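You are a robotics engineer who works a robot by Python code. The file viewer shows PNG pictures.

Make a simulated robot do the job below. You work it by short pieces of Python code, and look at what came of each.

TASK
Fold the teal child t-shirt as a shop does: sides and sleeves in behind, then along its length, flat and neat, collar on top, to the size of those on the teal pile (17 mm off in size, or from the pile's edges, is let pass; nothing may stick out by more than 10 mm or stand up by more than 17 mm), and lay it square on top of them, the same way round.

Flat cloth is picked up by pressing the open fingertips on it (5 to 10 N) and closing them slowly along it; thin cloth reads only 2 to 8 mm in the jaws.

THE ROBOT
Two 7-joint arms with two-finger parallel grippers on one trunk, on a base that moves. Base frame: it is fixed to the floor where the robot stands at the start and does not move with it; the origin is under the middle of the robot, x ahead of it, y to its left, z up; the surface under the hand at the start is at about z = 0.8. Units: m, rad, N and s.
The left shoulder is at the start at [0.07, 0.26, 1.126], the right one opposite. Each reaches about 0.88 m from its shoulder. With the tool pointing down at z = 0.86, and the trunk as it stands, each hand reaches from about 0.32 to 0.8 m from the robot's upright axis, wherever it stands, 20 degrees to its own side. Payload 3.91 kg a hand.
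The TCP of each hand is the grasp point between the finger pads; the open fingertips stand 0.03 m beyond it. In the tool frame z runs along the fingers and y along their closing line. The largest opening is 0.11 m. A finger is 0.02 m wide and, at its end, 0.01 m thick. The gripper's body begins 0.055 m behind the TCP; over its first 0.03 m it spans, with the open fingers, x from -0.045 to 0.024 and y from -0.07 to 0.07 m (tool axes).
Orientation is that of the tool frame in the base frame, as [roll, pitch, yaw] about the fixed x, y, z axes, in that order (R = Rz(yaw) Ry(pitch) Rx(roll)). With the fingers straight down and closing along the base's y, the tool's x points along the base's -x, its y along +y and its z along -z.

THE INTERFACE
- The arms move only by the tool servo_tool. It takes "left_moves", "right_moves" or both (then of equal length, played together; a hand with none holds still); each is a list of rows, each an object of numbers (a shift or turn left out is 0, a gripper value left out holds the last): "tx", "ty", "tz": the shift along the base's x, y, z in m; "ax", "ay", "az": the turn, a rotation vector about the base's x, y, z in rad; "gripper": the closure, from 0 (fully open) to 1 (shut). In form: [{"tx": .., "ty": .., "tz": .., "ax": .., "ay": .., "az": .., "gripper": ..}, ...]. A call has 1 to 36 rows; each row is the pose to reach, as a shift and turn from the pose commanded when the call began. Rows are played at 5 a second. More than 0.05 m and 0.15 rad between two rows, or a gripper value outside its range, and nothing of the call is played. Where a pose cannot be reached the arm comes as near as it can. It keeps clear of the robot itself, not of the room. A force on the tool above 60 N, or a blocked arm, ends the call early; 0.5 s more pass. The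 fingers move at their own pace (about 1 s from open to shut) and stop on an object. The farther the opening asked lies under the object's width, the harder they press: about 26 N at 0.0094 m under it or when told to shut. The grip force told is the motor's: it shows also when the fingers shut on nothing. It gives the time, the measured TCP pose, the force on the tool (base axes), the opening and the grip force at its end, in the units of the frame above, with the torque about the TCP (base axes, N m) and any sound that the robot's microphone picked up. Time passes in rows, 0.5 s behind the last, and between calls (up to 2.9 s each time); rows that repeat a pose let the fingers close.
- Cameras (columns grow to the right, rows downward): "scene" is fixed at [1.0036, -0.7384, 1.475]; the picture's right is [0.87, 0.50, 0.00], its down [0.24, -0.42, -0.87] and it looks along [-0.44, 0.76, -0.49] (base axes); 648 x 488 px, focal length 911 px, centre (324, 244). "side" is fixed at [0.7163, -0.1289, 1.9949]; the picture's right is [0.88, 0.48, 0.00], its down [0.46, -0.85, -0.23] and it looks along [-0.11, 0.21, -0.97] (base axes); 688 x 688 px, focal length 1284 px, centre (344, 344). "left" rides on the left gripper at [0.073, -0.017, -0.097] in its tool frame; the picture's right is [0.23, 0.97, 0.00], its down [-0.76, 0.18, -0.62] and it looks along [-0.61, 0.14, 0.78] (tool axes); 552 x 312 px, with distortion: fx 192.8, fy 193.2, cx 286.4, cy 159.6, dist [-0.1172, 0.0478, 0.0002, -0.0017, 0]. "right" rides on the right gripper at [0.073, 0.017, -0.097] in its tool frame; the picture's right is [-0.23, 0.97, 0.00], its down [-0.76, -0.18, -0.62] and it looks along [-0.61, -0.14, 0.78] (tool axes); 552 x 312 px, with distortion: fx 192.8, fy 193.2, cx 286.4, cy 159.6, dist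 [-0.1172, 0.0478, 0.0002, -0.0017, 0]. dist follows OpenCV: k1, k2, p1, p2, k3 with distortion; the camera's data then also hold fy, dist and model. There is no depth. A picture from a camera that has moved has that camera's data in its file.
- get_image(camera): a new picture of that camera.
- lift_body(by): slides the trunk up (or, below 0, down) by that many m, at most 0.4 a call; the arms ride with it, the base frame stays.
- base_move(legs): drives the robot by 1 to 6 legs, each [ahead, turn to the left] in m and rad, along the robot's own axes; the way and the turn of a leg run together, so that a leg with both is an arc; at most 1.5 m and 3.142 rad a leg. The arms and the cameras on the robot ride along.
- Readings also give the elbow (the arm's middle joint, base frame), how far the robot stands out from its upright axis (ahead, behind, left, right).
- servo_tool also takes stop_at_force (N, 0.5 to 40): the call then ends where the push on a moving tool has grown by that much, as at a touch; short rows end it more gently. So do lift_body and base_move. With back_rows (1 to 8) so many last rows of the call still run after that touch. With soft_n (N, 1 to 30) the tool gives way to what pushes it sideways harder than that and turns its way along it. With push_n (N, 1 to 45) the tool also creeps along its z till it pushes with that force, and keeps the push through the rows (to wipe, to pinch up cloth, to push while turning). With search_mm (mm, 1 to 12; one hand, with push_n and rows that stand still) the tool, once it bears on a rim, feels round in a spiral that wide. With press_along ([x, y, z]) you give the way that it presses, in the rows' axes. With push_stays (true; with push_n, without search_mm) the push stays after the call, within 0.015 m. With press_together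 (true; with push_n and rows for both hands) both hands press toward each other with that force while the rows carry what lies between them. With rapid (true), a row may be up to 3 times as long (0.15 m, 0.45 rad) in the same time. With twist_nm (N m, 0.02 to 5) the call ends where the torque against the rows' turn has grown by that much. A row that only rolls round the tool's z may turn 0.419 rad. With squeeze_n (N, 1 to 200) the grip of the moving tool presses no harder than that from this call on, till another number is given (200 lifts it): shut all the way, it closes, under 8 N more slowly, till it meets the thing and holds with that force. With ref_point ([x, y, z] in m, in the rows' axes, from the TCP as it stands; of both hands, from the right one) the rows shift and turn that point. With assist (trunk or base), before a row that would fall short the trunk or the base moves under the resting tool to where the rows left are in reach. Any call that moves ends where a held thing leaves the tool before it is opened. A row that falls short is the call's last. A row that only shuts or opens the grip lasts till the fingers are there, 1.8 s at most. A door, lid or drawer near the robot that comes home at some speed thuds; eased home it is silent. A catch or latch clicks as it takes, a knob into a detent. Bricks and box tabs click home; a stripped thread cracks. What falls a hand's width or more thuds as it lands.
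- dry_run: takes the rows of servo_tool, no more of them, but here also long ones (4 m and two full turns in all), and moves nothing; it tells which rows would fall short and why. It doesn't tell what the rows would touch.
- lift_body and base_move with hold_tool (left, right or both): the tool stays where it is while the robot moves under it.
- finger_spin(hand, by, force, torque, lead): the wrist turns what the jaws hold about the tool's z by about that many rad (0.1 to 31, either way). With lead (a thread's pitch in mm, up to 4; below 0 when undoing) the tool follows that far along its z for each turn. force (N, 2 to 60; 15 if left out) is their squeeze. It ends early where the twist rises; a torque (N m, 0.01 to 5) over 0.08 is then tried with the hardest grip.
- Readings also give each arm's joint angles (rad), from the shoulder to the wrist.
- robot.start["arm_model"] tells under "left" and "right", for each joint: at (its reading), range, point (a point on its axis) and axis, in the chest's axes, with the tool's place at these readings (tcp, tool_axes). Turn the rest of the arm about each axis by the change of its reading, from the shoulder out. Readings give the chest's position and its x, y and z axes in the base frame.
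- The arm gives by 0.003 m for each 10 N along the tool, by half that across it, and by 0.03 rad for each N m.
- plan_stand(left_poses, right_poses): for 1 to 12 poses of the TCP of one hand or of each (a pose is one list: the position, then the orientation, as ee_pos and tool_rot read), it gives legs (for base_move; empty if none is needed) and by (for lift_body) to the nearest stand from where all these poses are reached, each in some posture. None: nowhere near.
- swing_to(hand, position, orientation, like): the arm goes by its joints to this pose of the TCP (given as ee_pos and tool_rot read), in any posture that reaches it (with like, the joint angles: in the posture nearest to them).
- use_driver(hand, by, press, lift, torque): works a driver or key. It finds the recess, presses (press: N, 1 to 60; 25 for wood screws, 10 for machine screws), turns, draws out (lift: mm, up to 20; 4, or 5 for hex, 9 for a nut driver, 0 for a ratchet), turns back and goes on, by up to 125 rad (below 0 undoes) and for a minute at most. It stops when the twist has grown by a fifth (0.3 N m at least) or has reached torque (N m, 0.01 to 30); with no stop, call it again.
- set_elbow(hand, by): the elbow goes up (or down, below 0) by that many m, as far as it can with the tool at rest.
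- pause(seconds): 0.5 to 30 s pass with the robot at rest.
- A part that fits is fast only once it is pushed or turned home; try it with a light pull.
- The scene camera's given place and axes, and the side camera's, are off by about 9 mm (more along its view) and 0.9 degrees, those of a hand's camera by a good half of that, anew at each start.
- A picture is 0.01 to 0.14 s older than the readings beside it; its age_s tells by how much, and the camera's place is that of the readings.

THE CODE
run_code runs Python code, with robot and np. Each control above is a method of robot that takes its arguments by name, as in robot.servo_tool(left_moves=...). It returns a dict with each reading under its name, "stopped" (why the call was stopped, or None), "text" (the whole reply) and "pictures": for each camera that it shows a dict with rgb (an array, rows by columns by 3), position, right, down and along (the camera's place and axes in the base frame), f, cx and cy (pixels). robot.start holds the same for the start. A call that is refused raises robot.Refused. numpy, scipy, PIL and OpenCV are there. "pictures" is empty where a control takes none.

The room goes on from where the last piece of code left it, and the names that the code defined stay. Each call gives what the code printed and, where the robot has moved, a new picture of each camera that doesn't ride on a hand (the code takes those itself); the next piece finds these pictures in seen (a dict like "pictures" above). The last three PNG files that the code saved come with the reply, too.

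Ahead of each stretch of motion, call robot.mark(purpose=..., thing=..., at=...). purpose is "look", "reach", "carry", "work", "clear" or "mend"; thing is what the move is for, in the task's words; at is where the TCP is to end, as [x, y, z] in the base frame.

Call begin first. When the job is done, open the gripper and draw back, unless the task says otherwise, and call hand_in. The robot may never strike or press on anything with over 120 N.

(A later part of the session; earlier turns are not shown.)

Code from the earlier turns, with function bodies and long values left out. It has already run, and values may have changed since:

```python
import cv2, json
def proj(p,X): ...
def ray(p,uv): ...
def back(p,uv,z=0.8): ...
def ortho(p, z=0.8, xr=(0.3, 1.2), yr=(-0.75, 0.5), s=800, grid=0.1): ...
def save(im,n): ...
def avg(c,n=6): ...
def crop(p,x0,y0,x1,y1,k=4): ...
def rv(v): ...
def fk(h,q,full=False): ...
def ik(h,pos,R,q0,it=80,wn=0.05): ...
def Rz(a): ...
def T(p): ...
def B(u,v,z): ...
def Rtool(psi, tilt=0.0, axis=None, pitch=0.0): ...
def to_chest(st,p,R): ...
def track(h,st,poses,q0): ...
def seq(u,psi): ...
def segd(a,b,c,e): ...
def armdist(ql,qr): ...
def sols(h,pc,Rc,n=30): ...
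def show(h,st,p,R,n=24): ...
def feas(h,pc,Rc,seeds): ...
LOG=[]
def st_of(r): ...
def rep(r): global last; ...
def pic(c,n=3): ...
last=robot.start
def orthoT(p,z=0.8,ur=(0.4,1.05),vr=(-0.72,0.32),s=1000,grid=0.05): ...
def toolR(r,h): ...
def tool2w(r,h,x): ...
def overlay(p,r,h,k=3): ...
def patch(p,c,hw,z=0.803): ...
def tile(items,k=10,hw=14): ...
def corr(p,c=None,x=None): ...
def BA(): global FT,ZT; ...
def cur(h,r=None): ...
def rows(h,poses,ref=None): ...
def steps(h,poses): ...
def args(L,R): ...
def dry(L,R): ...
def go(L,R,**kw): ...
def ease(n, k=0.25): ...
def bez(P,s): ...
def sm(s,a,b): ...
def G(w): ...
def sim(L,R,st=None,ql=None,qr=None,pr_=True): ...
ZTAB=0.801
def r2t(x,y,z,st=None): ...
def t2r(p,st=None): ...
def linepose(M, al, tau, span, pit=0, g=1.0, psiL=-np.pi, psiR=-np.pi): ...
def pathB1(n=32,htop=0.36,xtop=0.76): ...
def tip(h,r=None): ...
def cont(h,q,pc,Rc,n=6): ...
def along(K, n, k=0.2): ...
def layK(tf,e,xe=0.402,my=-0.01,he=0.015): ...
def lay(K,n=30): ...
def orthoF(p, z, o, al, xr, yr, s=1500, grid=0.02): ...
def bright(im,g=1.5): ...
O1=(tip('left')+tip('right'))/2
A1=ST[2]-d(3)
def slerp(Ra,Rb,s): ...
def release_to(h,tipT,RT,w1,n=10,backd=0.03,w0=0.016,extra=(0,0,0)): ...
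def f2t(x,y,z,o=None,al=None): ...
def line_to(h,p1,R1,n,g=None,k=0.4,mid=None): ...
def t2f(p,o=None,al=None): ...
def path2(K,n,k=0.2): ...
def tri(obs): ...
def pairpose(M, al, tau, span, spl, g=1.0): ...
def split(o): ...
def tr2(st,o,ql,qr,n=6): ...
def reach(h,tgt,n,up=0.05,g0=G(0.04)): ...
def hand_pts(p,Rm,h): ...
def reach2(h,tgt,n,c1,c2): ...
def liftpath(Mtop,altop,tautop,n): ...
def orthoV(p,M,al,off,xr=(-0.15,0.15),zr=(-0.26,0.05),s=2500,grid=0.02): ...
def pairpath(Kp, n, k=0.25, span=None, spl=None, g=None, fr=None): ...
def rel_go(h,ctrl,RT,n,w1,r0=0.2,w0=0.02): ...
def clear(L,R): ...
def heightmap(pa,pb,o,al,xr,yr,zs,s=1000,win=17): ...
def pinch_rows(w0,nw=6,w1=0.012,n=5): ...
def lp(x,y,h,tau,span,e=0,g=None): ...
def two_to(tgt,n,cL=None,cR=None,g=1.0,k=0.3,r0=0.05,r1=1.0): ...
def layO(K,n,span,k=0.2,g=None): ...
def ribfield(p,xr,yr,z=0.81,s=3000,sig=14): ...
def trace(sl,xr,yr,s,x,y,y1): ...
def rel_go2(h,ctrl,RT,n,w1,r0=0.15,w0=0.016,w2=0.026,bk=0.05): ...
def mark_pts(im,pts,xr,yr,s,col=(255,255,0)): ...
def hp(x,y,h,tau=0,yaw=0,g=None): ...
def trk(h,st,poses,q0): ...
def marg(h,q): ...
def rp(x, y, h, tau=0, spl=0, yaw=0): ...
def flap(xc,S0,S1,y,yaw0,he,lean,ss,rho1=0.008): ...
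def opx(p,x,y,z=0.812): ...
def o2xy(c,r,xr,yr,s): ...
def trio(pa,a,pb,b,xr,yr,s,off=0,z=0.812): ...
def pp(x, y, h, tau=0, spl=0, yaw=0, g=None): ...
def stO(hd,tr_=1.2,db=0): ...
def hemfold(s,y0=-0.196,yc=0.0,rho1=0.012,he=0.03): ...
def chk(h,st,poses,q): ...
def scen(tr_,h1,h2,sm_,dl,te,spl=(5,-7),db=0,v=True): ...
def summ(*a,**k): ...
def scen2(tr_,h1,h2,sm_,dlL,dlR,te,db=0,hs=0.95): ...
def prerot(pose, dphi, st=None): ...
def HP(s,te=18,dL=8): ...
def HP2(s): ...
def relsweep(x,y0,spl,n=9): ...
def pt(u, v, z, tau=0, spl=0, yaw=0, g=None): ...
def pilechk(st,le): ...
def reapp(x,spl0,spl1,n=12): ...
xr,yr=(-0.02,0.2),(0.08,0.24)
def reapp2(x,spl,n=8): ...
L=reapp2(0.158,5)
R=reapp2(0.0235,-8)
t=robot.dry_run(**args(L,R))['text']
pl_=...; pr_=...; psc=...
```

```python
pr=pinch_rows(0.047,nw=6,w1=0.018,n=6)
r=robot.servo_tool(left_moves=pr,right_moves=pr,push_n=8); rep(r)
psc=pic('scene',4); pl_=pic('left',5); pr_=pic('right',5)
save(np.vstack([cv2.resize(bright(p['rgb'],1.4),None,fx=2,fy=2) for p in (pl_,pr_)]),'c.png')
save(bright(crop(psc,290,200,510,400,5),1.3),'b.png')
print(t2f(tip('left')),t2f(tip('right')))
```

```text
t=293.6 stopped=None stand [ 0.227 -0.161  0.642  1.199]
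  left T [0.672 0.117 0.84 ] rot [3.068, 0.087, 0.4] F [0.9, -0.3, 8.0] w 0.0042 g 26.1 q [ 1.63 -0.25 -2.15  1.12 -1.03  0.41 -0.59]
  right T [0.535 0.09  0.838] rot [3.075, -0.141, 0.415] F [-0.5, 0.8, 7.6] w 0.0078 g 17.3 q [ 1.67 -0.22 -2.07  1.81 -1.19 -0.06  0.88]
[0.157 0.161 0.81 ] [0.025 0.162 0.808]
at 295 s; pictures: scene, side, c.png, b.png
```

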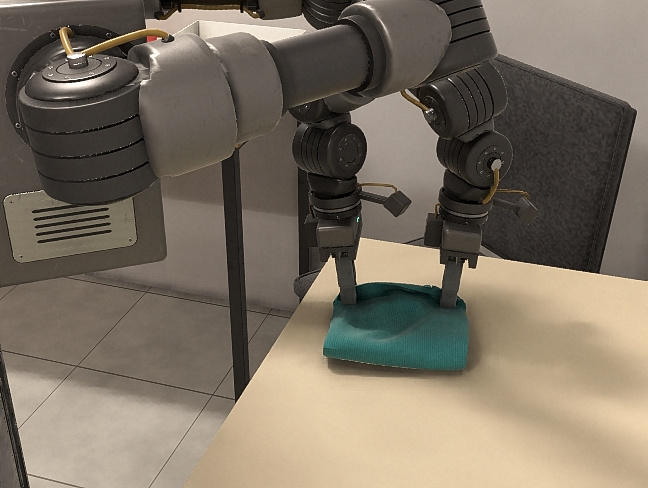

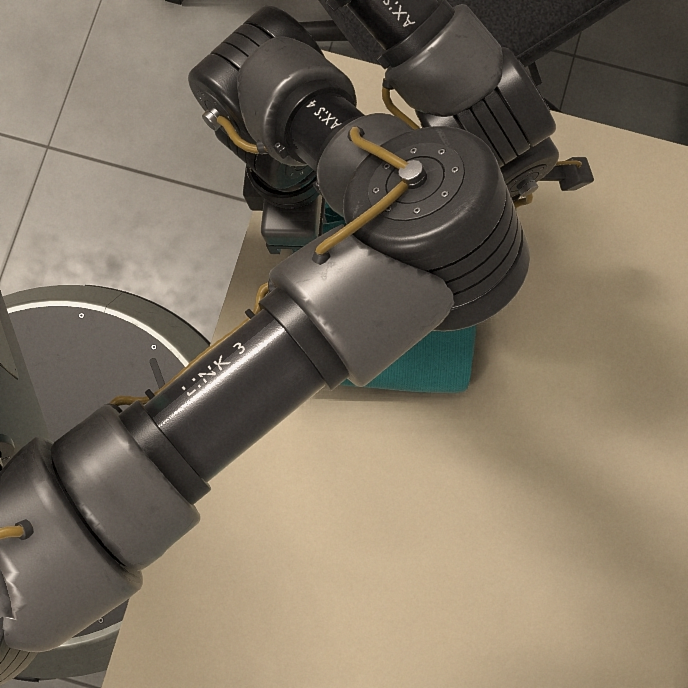

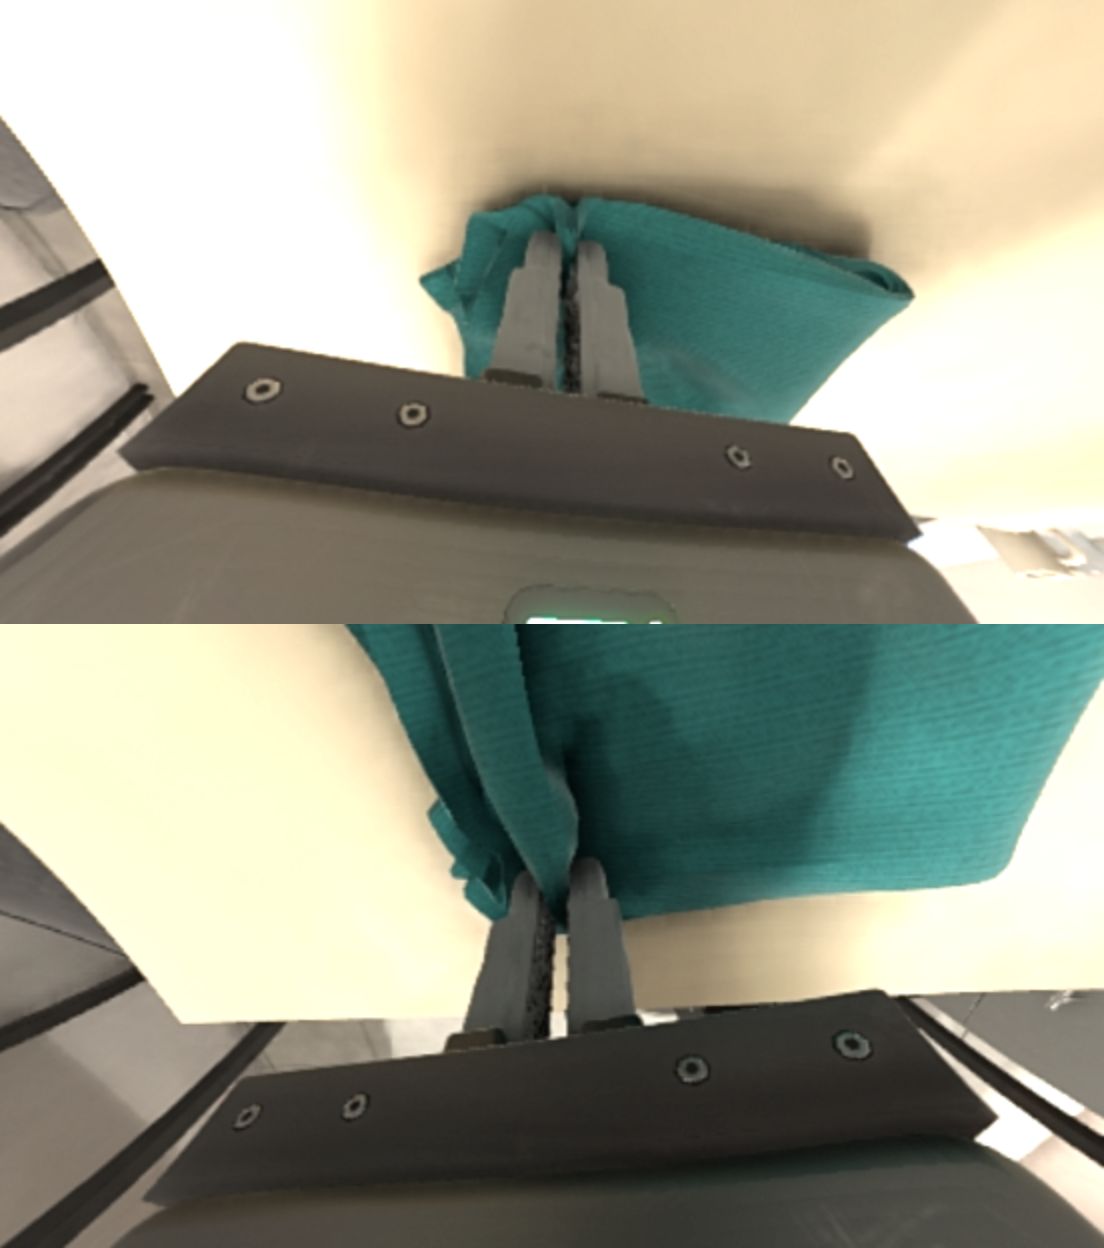

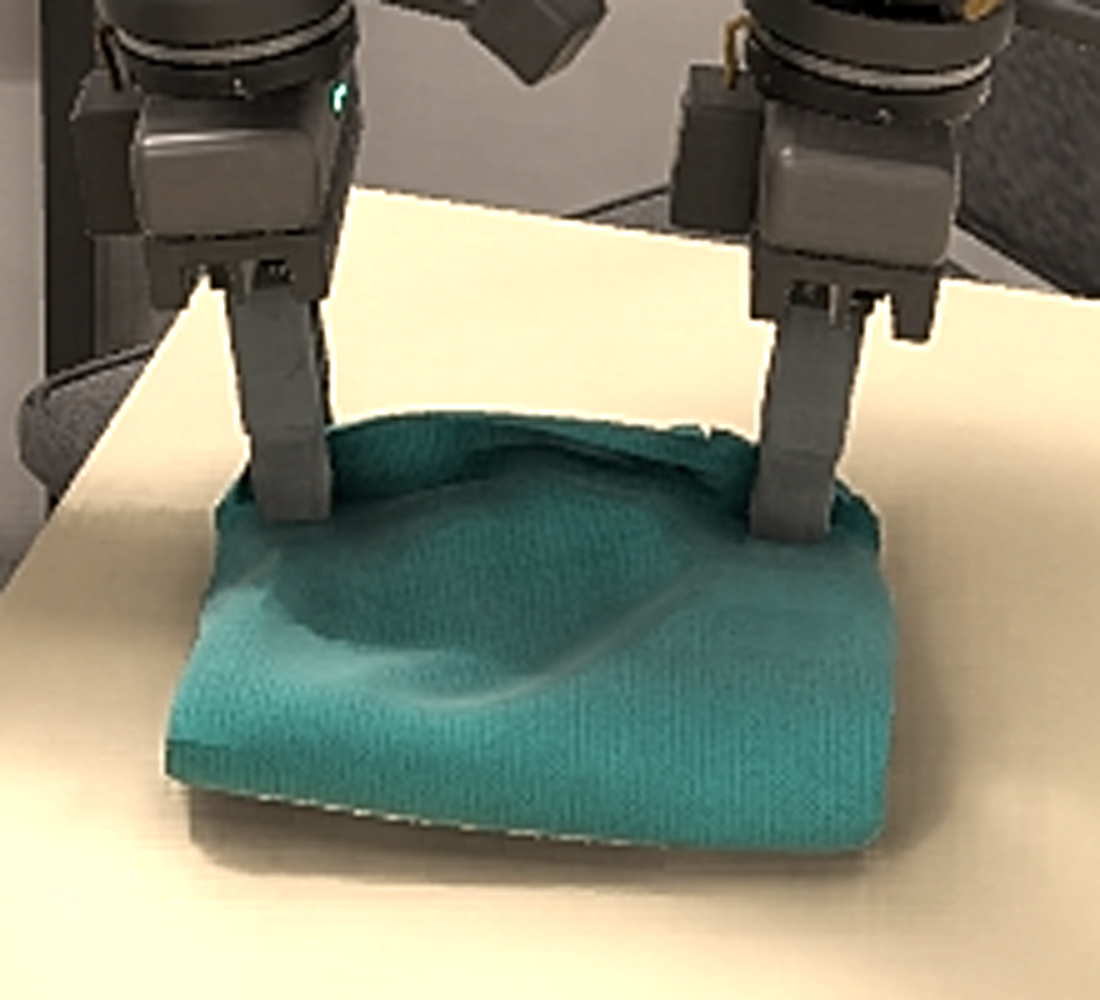

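```python
plP,prP=pl_,pr_
xr,yr=(-0.02,0.2),(0.1,0.25)
save(np.hstack([bright(orthoF(p,z,O1,A1,xr,yr,s=4000,grid=0.01),1.9) for p,z in ((pl_,0.807),(pr_,0.807))]),'a.png')
save(np.hstack([bright(crop(pl_,195,85,320,200,5),1.9),bright(crop(pr_,195,55,320,170,5),1.9)]),'b.png')
```

```text
at 295 s; pictures: a.png, b.png
```

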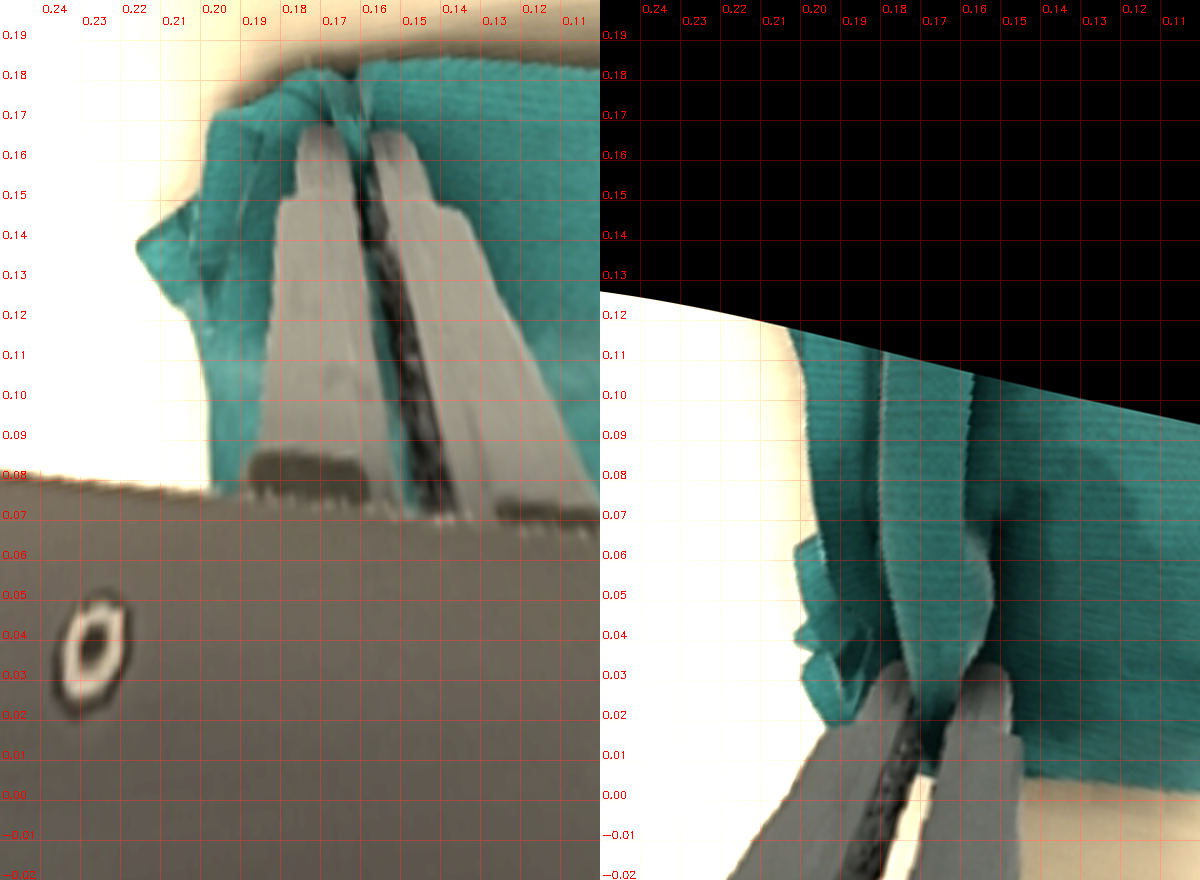

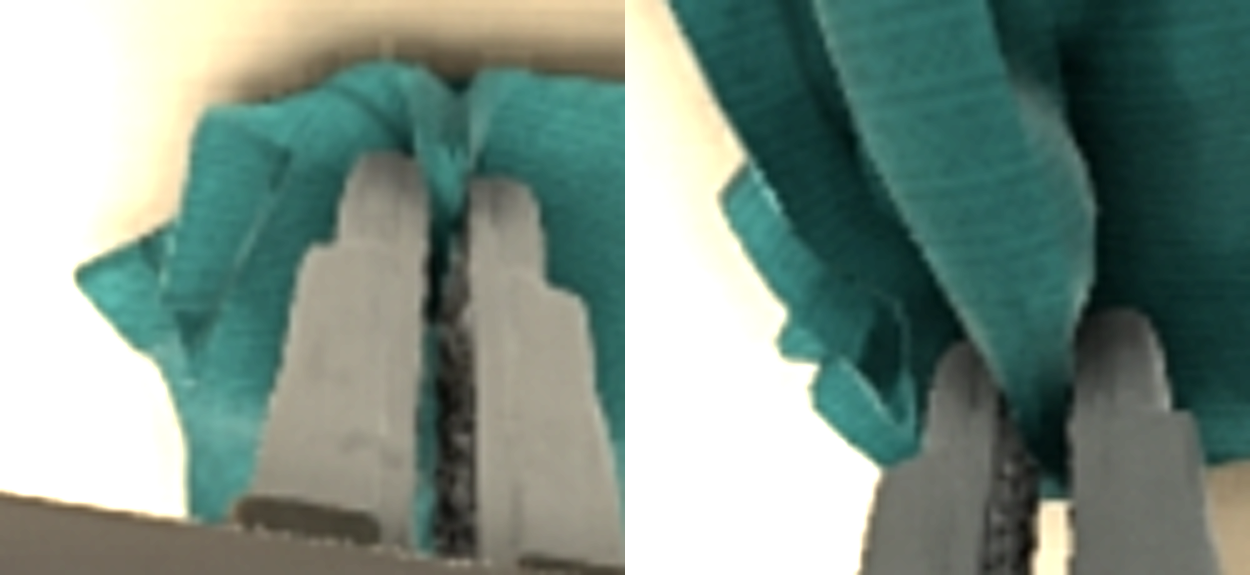

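```python
ex=B(*f2t(1,0,0))-B(*f2t(0,0,0))
for r in LOG[-8:]: print(r['clock'],[ (round(float(np.dot(r[h+'_torque'],ex)),3),r[h+'_ft_force'][2],r[h+'_width']) for h in ('left','right')])
def reopen(n1=4,n2=7):
    o=[]
    for s in ease(n1,0.4): o.append(pp(0.158,0.161-0.020*sm(s,0.15,1),0.009+0.010*sm(s,0,0.6),4+2*s,5,-1,1.0))
    for s in ease(n2,0.3):
        w=0.004+0.046*s; o.append(pp(0.158,0.139+w/2,0.019-0.002*s,6+3*s,5,-1,G(w)))
    return o
L=reopen(); print(robot.dry_run(**args(L,None))['text'],min(clear(L,[cur('right')+(None,)]*len(L))))
```

```text
274.1 [(0.102, 0.2, 0.0031), (0.062, 0.0, 0.0031)]
276.2 [(0.103, 0.3, 0.0031), (0.064, 0.1, 0.0031)]
279.9 [(0.034, 0.0, 0.0031), (0.087, 0.2, 0.0031)]
282.4 [(0.096, 0.3, 0.0031), (-0.028, 0.1, 0.0031)]
284.6 [(0.021, 0.6, 0.0398), (0.018, 0.0, 0.0398)]
286.4 [(-0.016, 0.2, 0.0456), (0.012, 0.2, 0.0459)]
288.6 [(-0.014, 0.9, 0.0456), (0.02, 0.1, 0.0459)]
293.6 [(-0.007, 8.0, 0.0042), (0.008, 7.6, 0.0078)]
every row is in reach 0.014
at 298 s; pictures: scene, side
```

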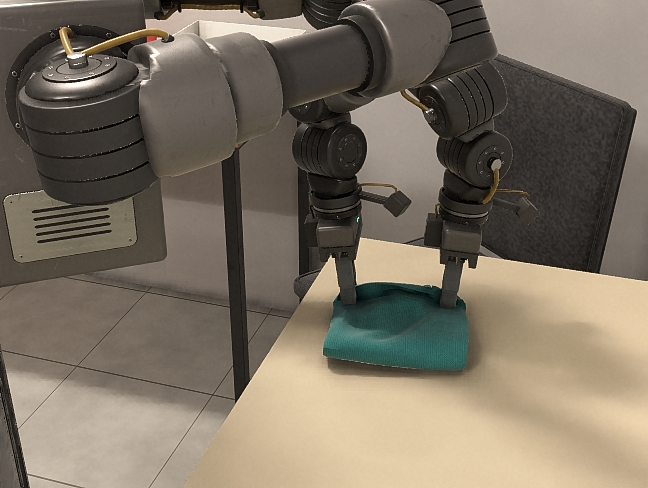

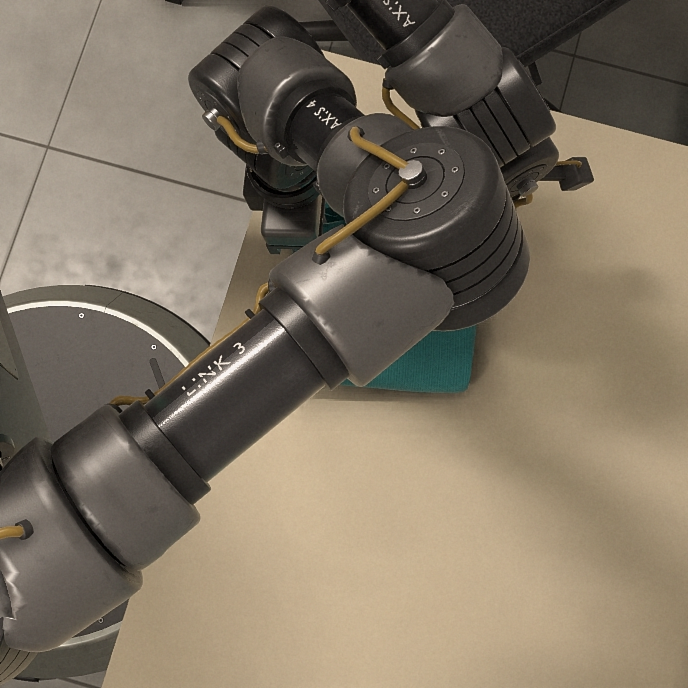

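```python
def reopen(n1=4,n2=7):
    o=[]
    for s in ease(n1,0.4): o.append(pp(0.159,0.161-0.023*sm(s,0.15,1),0.009+0.010*sm(s,0,0.6),4+2*s,5,-1,1.0))
    for s in ease(n2,0.3):
        w=0.004+0.046*s; o.append(pp(0.159,0.136+w/2,0.019-0.003*s,6+3*s,5,-1,G(w)))
    return o
L=reopen()
robot.mark(purpose='mend',thing='teal t-shirt: far corner, pinch anew to take the shoulder too',at=B(*L[-1][0]).tolist())
go(L,None)
print('tq',np.dot(last['left_torque'],ex))
psc=pic('scene',4); pl_=pic('left',5); pr_=pic('right',5)
save(np.hstack([bright(orthoF(p,z,O1,A1,xr,yr,s=4000,grid=0.01),1.9) for p,z in ((pl_,0.81),(pr_,0.807))]),'a.png')
save(bright(crop(psc,290,200,510,400,5),1.3),'b.png')
save(cv2.resize(bright(pl_['rgb'],1.5),None,fx=2,fy=2),'c.png')
```

```text
t=301.3 stopped=None stand [ 0.227 -0.161  0.642  1.199]
  left T [0.672 0.121 0.845] rot [2.986, 0.082, 0.384] F [0.2, 0.1, 0.8] w 0.0496 g 0.1 q [ 1.63 -0.19 -2.11  1.15 -1.    0.43 -0.62]
  right T [0.535 0.09  0.837] rot [3.075, -0.141, 0.414] F [-0.4, 0.2, 8.0] w 0.0078 g 17.1 q [ 1.67 -0.22 -2.07  1.81 -1.19 -0.06  0.88]
tq 0.01133868472617306
at 302 s; pictures: scene, side, a.png, b.png, c.png
```

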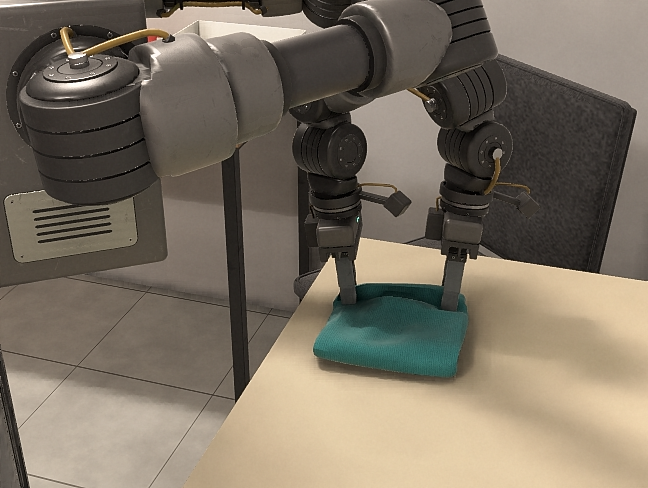

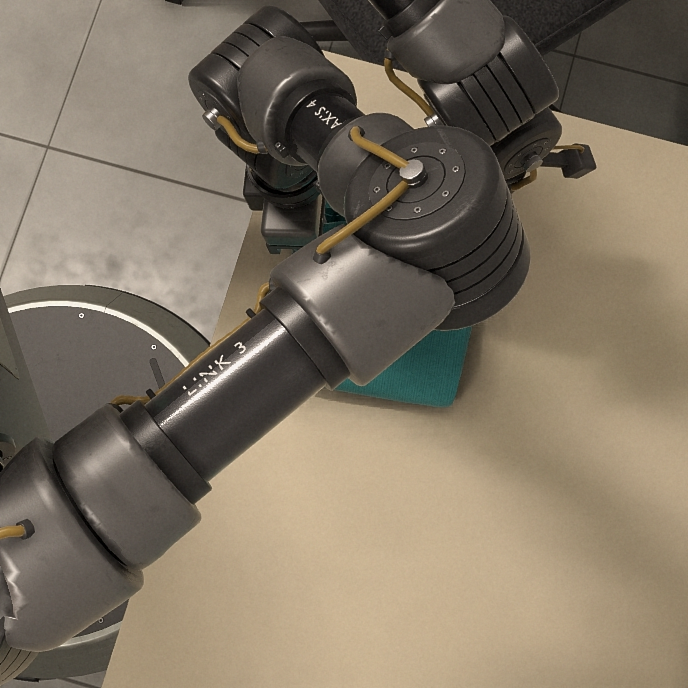

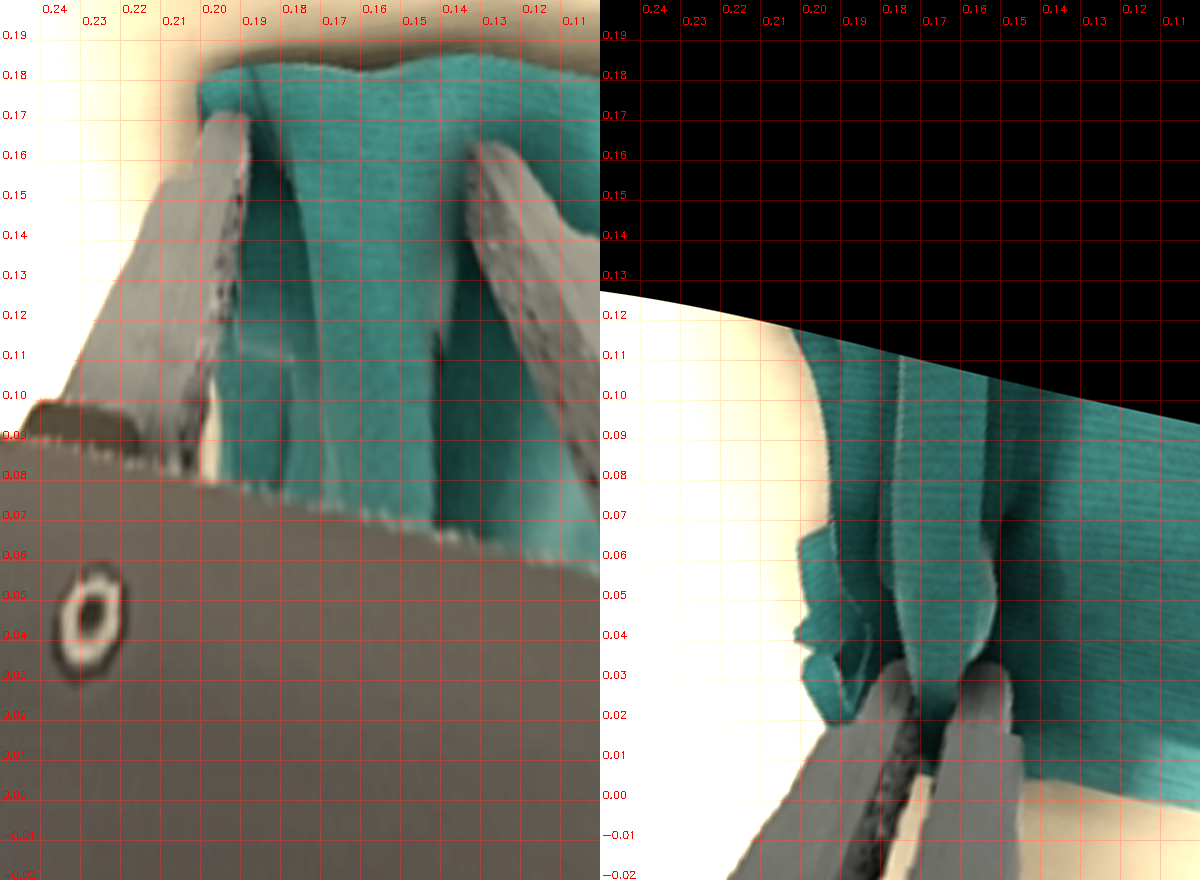

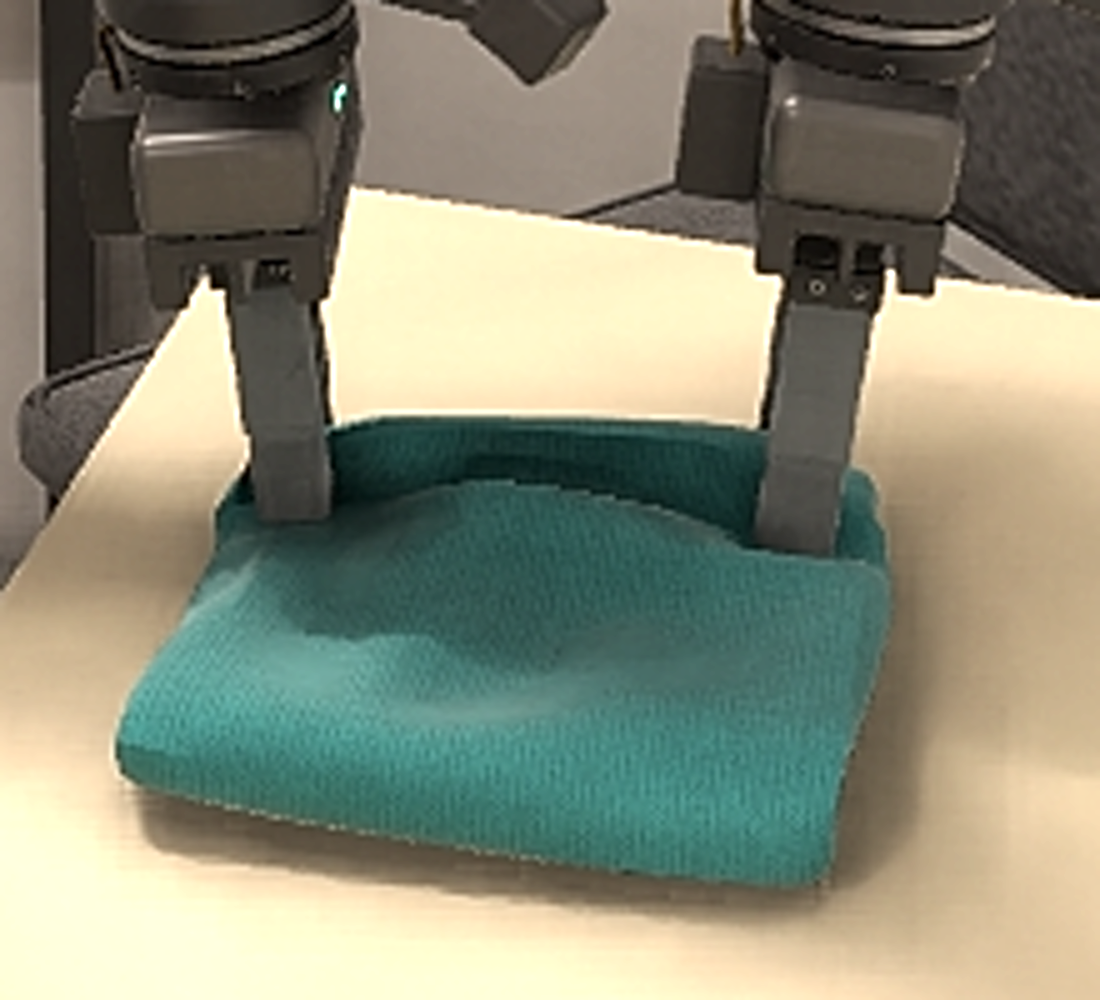

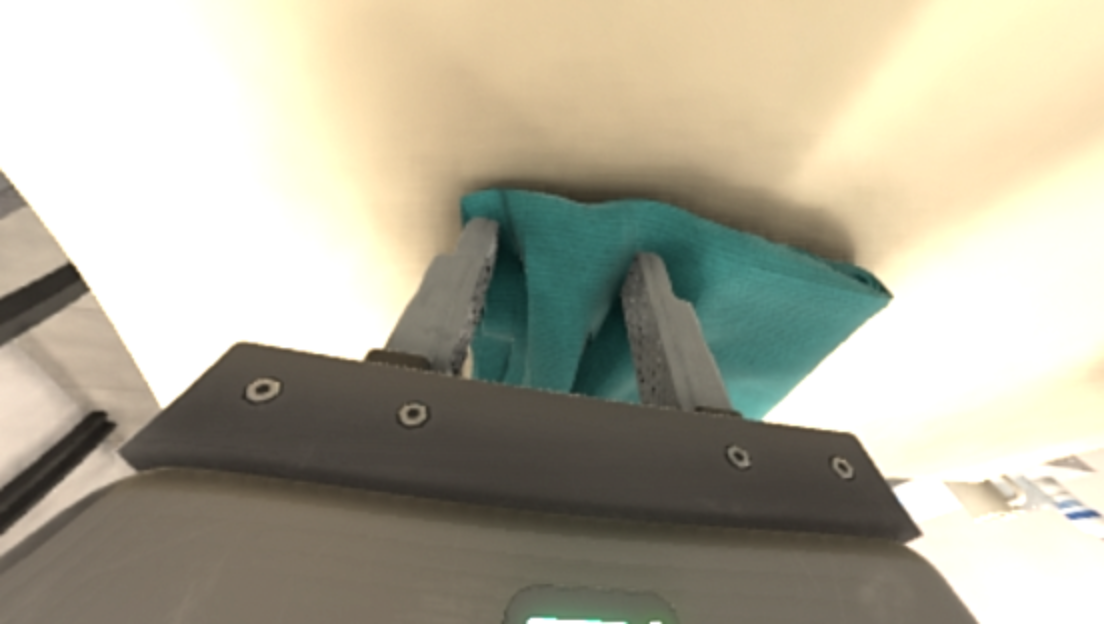

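```python
r=robot.servo_tool(left_moves=[dict(gripper=G(0.05))]*6,push_n=8,push_stays=True); rep(r)
print('tq',np.dot(last['left_torque'],ex),last['left_torque'],t2f(tip('left')))
pl_=pic('left',4)
save(np.hstack([bright(orthoF(pl_,0.807,O1,A1,xr,yr,s=4000,grid=0.01),1.9)]),'a.png')
```

```text
t=302.9 stopped=None stand [ 0.227 -0.161  0.642  1.199]
  left T [0.673 0.12  0.84 ] rot [2.991, 0.08, 0.384] F [-0.5, -0.2, 7.1] w 0.0493 g 0.0 q [ 1.62 -0.2  -2.12  1.14 -1.    0.42 -0.62]
  right T [0.535 0.09  0.838] rot [3.075, -0.143, 0.414] F [0.0, 1.0, 7.6] w 0.0078 g 17.3 q [ 1.67 -0.22 -2.07  1.81 -1.19 -0.06  0.88]
tq 0.13404572114919439 [0.12, 0.06, 0.04] [0.159 0.161 0.81 ]
at 303 s; pictures: scene, side, a.png
```

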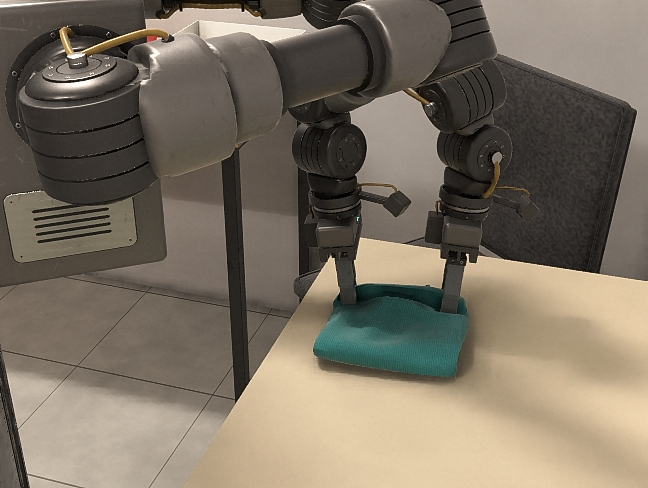

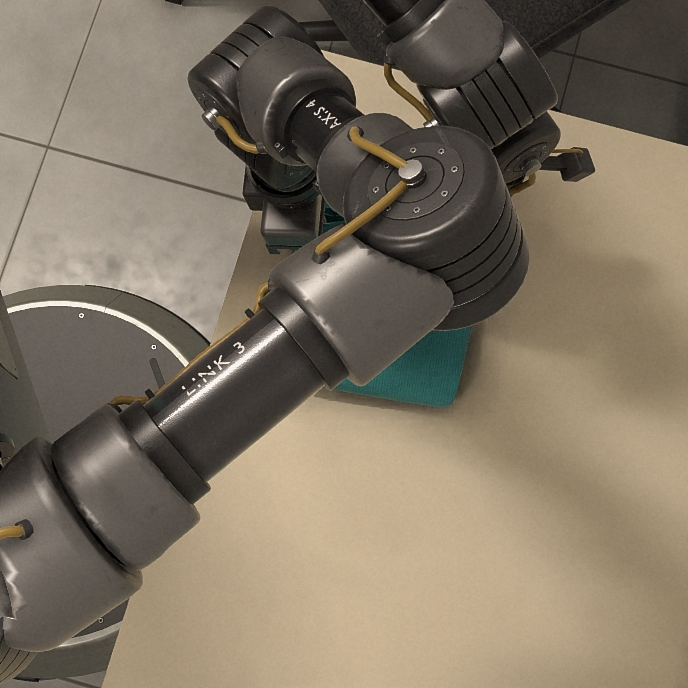

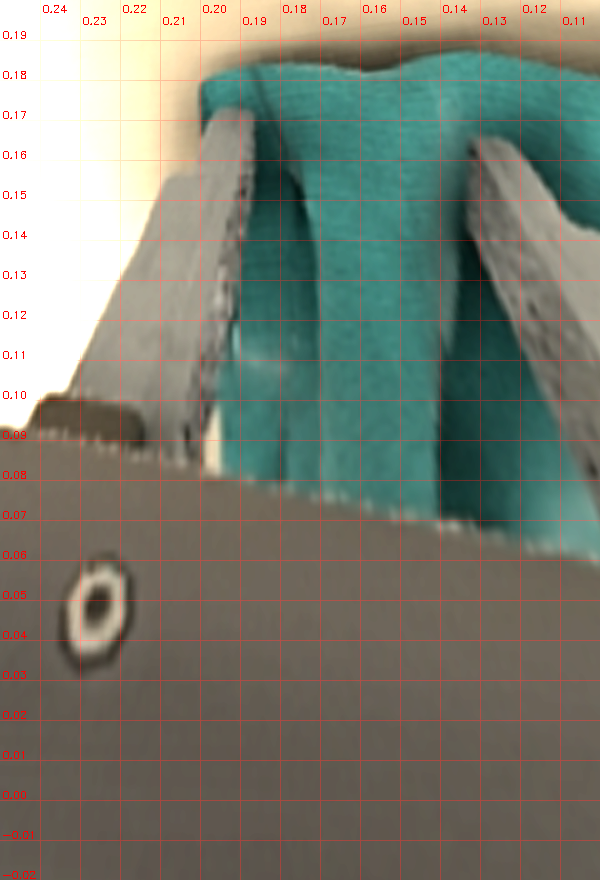

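```python
t0=t2f(tip('left')); R_=cur('left')[1]
L=[]
for w,le in ((0.05,8.6),(0.044,8.8),(0.038,9.6),(0.032,11),(0.026,12.7),(0.02,14.5),(0.014,15.5),(0.0,15.5),(0.0,15.5)):
    L.append(pp(t0[0],t0[1],t0[2]-ZTAB-0.0003,le,4.6,-1,G(w)))
r=robot.servo_tool(**args(L,None),push_n=8); rep(r)
psc=pic('scene',4); pl_=pic('left',5); pr_=pic('right',5)
save(np.hstack([bright(orthoF(p,z,O1,A1,xr,yr,s=4000,grid=0.01),1.9) for p,z in ((pl_,0.807),(pr_,0.807))]),'a.png')
save(bright(crop(psc,290,200,510,400,5),1.3),'b.png')
save(cv2.resize(bright(pl_['rgb'],1.5),None,fx=2,fy=2),'c.png'); print(t2f(tip('left')))
```

```text
t=309.8 stopped=None stand [ 0.227 -0.161  0.642  1.199]
  left T [0.672 0.124 0.838] rot [2.862, 0.082, 0.386] F [-0.9, 0.7, 8.6] w 0.0087 g 9.2 q [ 1.58 -0.12 -2.08  1.15 -0.93  0.46 -0.66]
  right T [0.535 0.09  0.838] rot [3.075, -0.143, 0.414] F [0.1, 0.8, 7.4] w 0.0078 g 17.1 q [ 1.67 -0.22 -2.07  1.81 -1.19 -0.06  0.88]
[0.159 0.161 0.809]
at 311 s; pictures: scene, side, a.png, b.png, c.png
```

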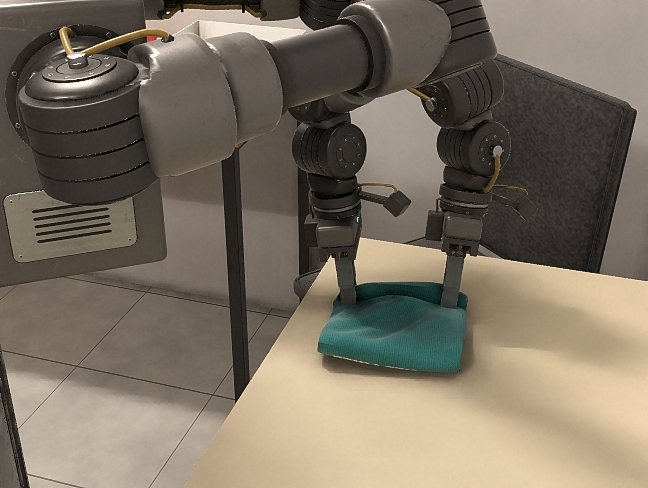

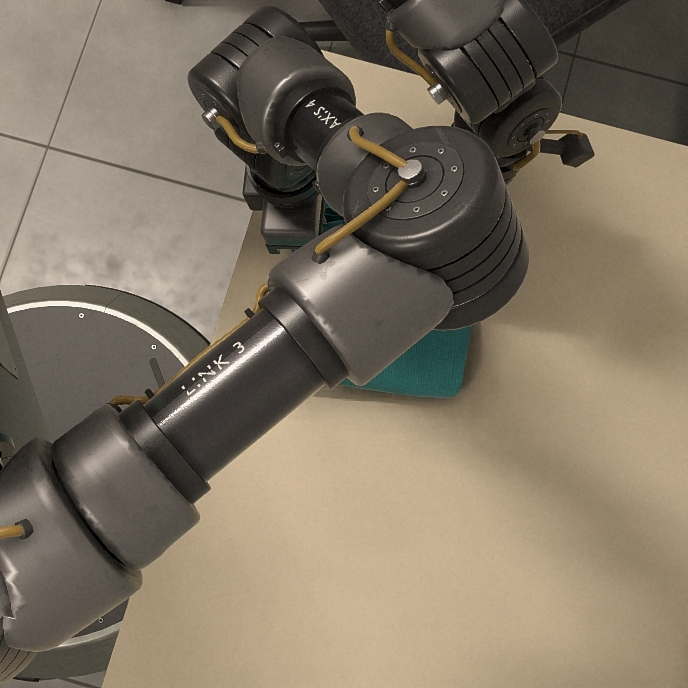

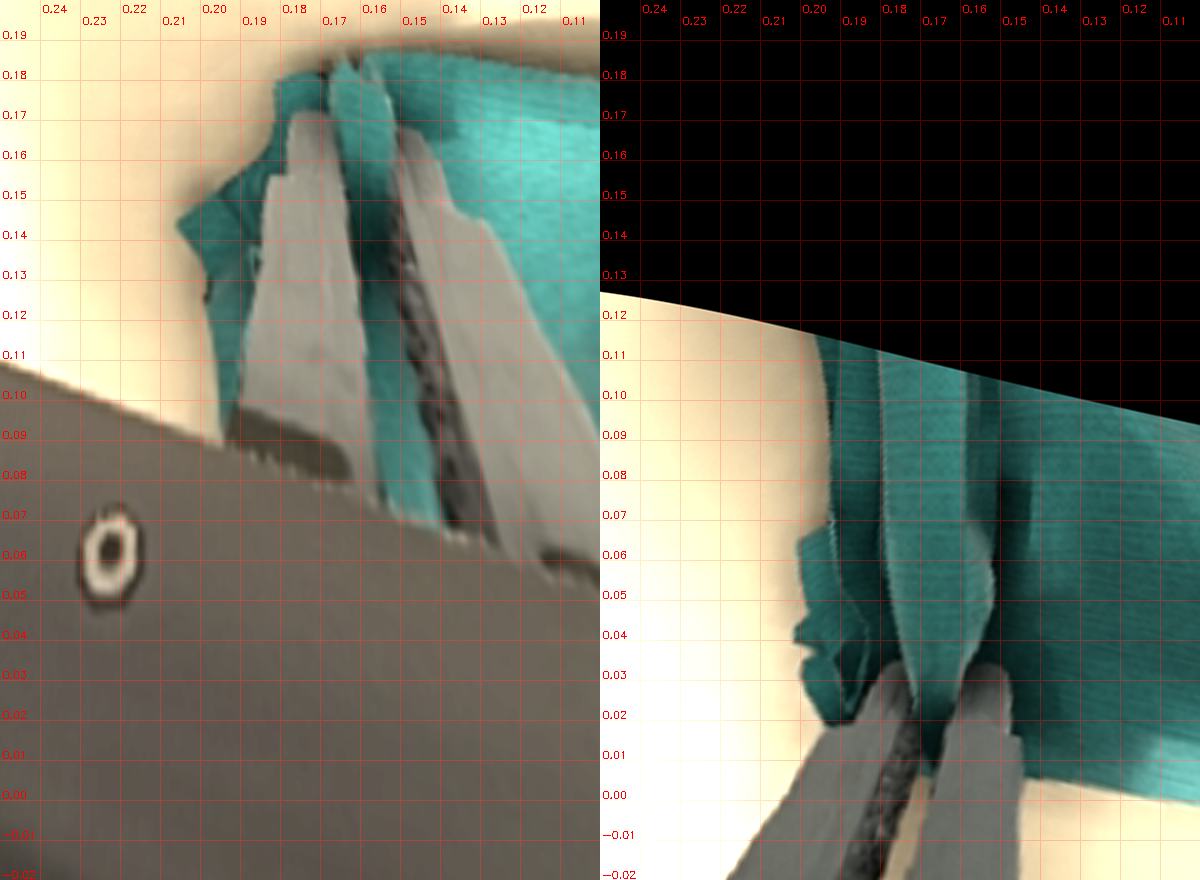

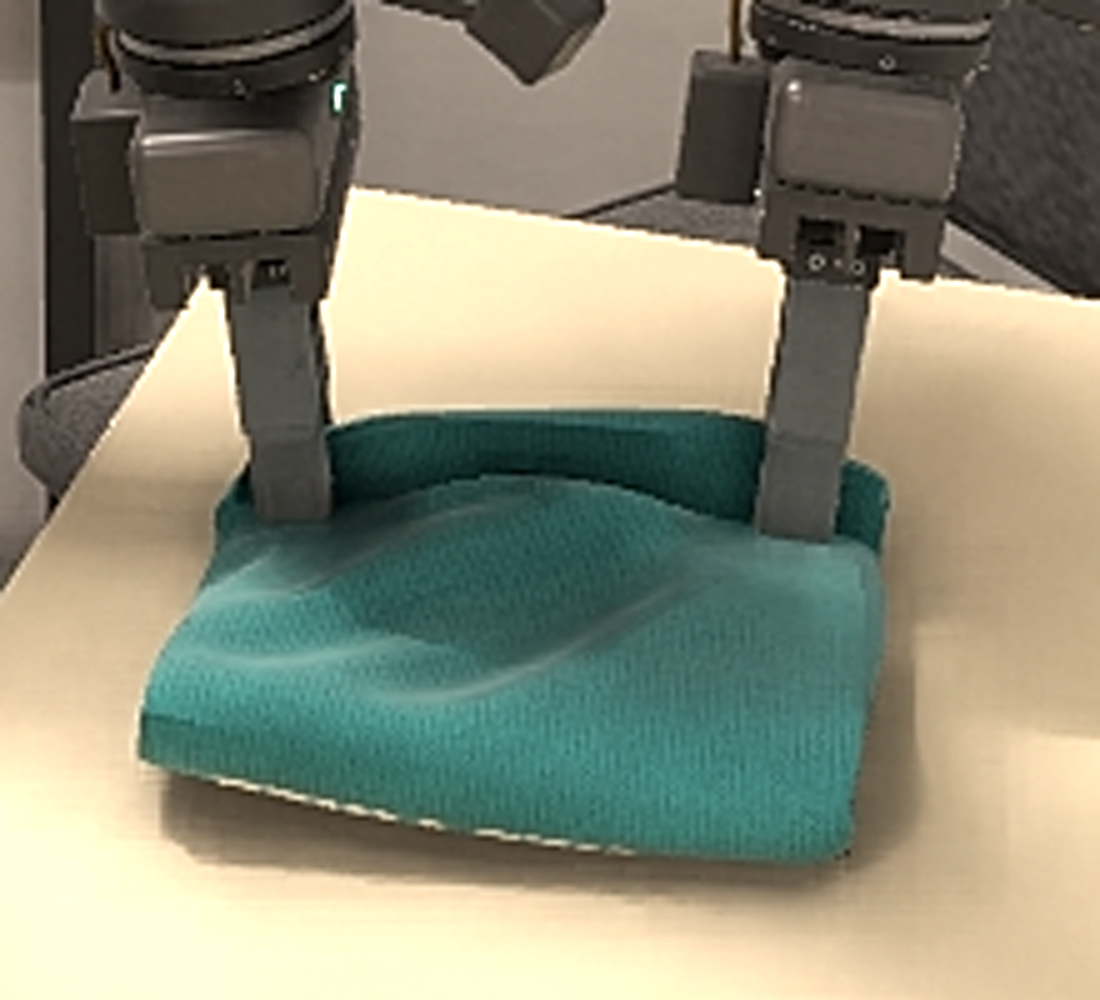

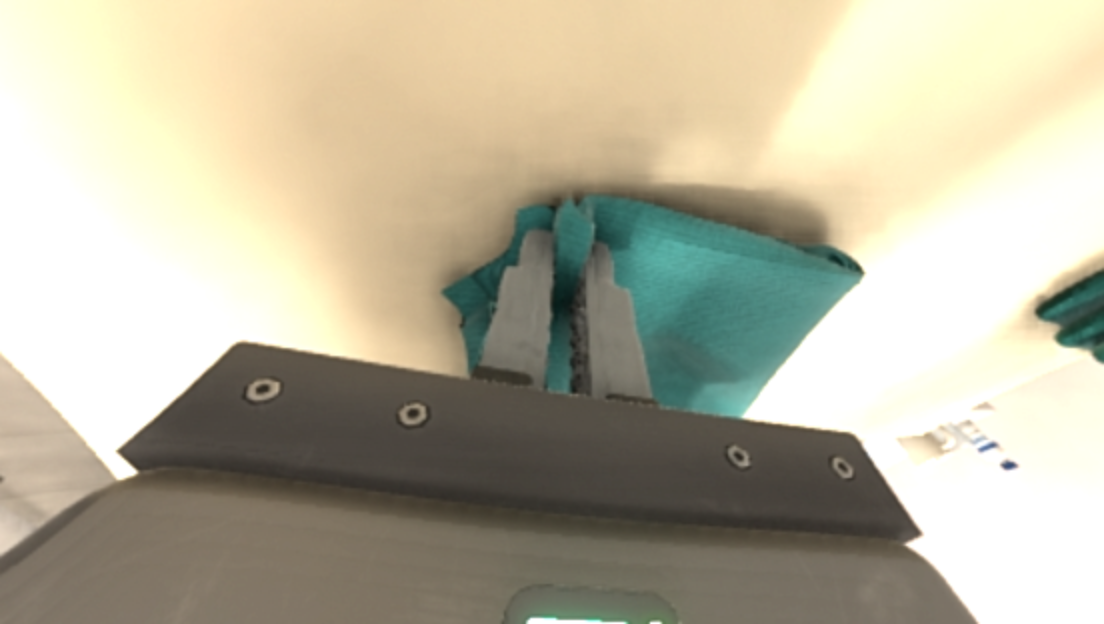

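```python
gl=pp(0.159,0.157,0.05,8,5,-1,1.0); gr=pp(0.024,0.157,0.05,4,-8,-1,1.0)
L,R=two_to([gl,gr],7,k=0.4)
robot.mark(purpose='carry',thing='folded teal t-shirt to the pile',at=B(0.733,-0.48,0.91).tolist())
t=robot.dry_run(**args(L,R))['text']; print(t,min(clear(L,R)))
if t=='every row is in reach':
    go(L,R)
    psc=pic('scene',4); pl_=pic('left',5); pr_=pic('right',5)
    save(bright(crop(psc,290,200,510,400,5),1.3),'b.png')
    save(np.vstack([cv2.resize(bright(p['rgb'],1.4),None,fx=2,fy=2) for p in (pl_,pr_)]),'c.png')
```

```text
every row is in reach 0.017
t=313.5 stopped=None stand [ 0.227 -0.161  0.642  1.199]
  left T [0.674 0.116 0.877] rot [3.002, 0.091, 0.391] F [-0.1, -0.2, 0.1] w 0.0081 g 8.0 q [ 1.69 -0.19 -2.08  1.18 -1.05  0.45 -0.59]
  right T [0.536 0.084 0.877] rot [3.072, -0.14, 0.414] F [0.7, 0.1, -0.1] w 0.0076 g 16.3 q [ 1.75 -0.19 -2.    1.89 -1.23 -0.    0.92]
at 314 s; pictures: scene, side, b.png, c.png
```

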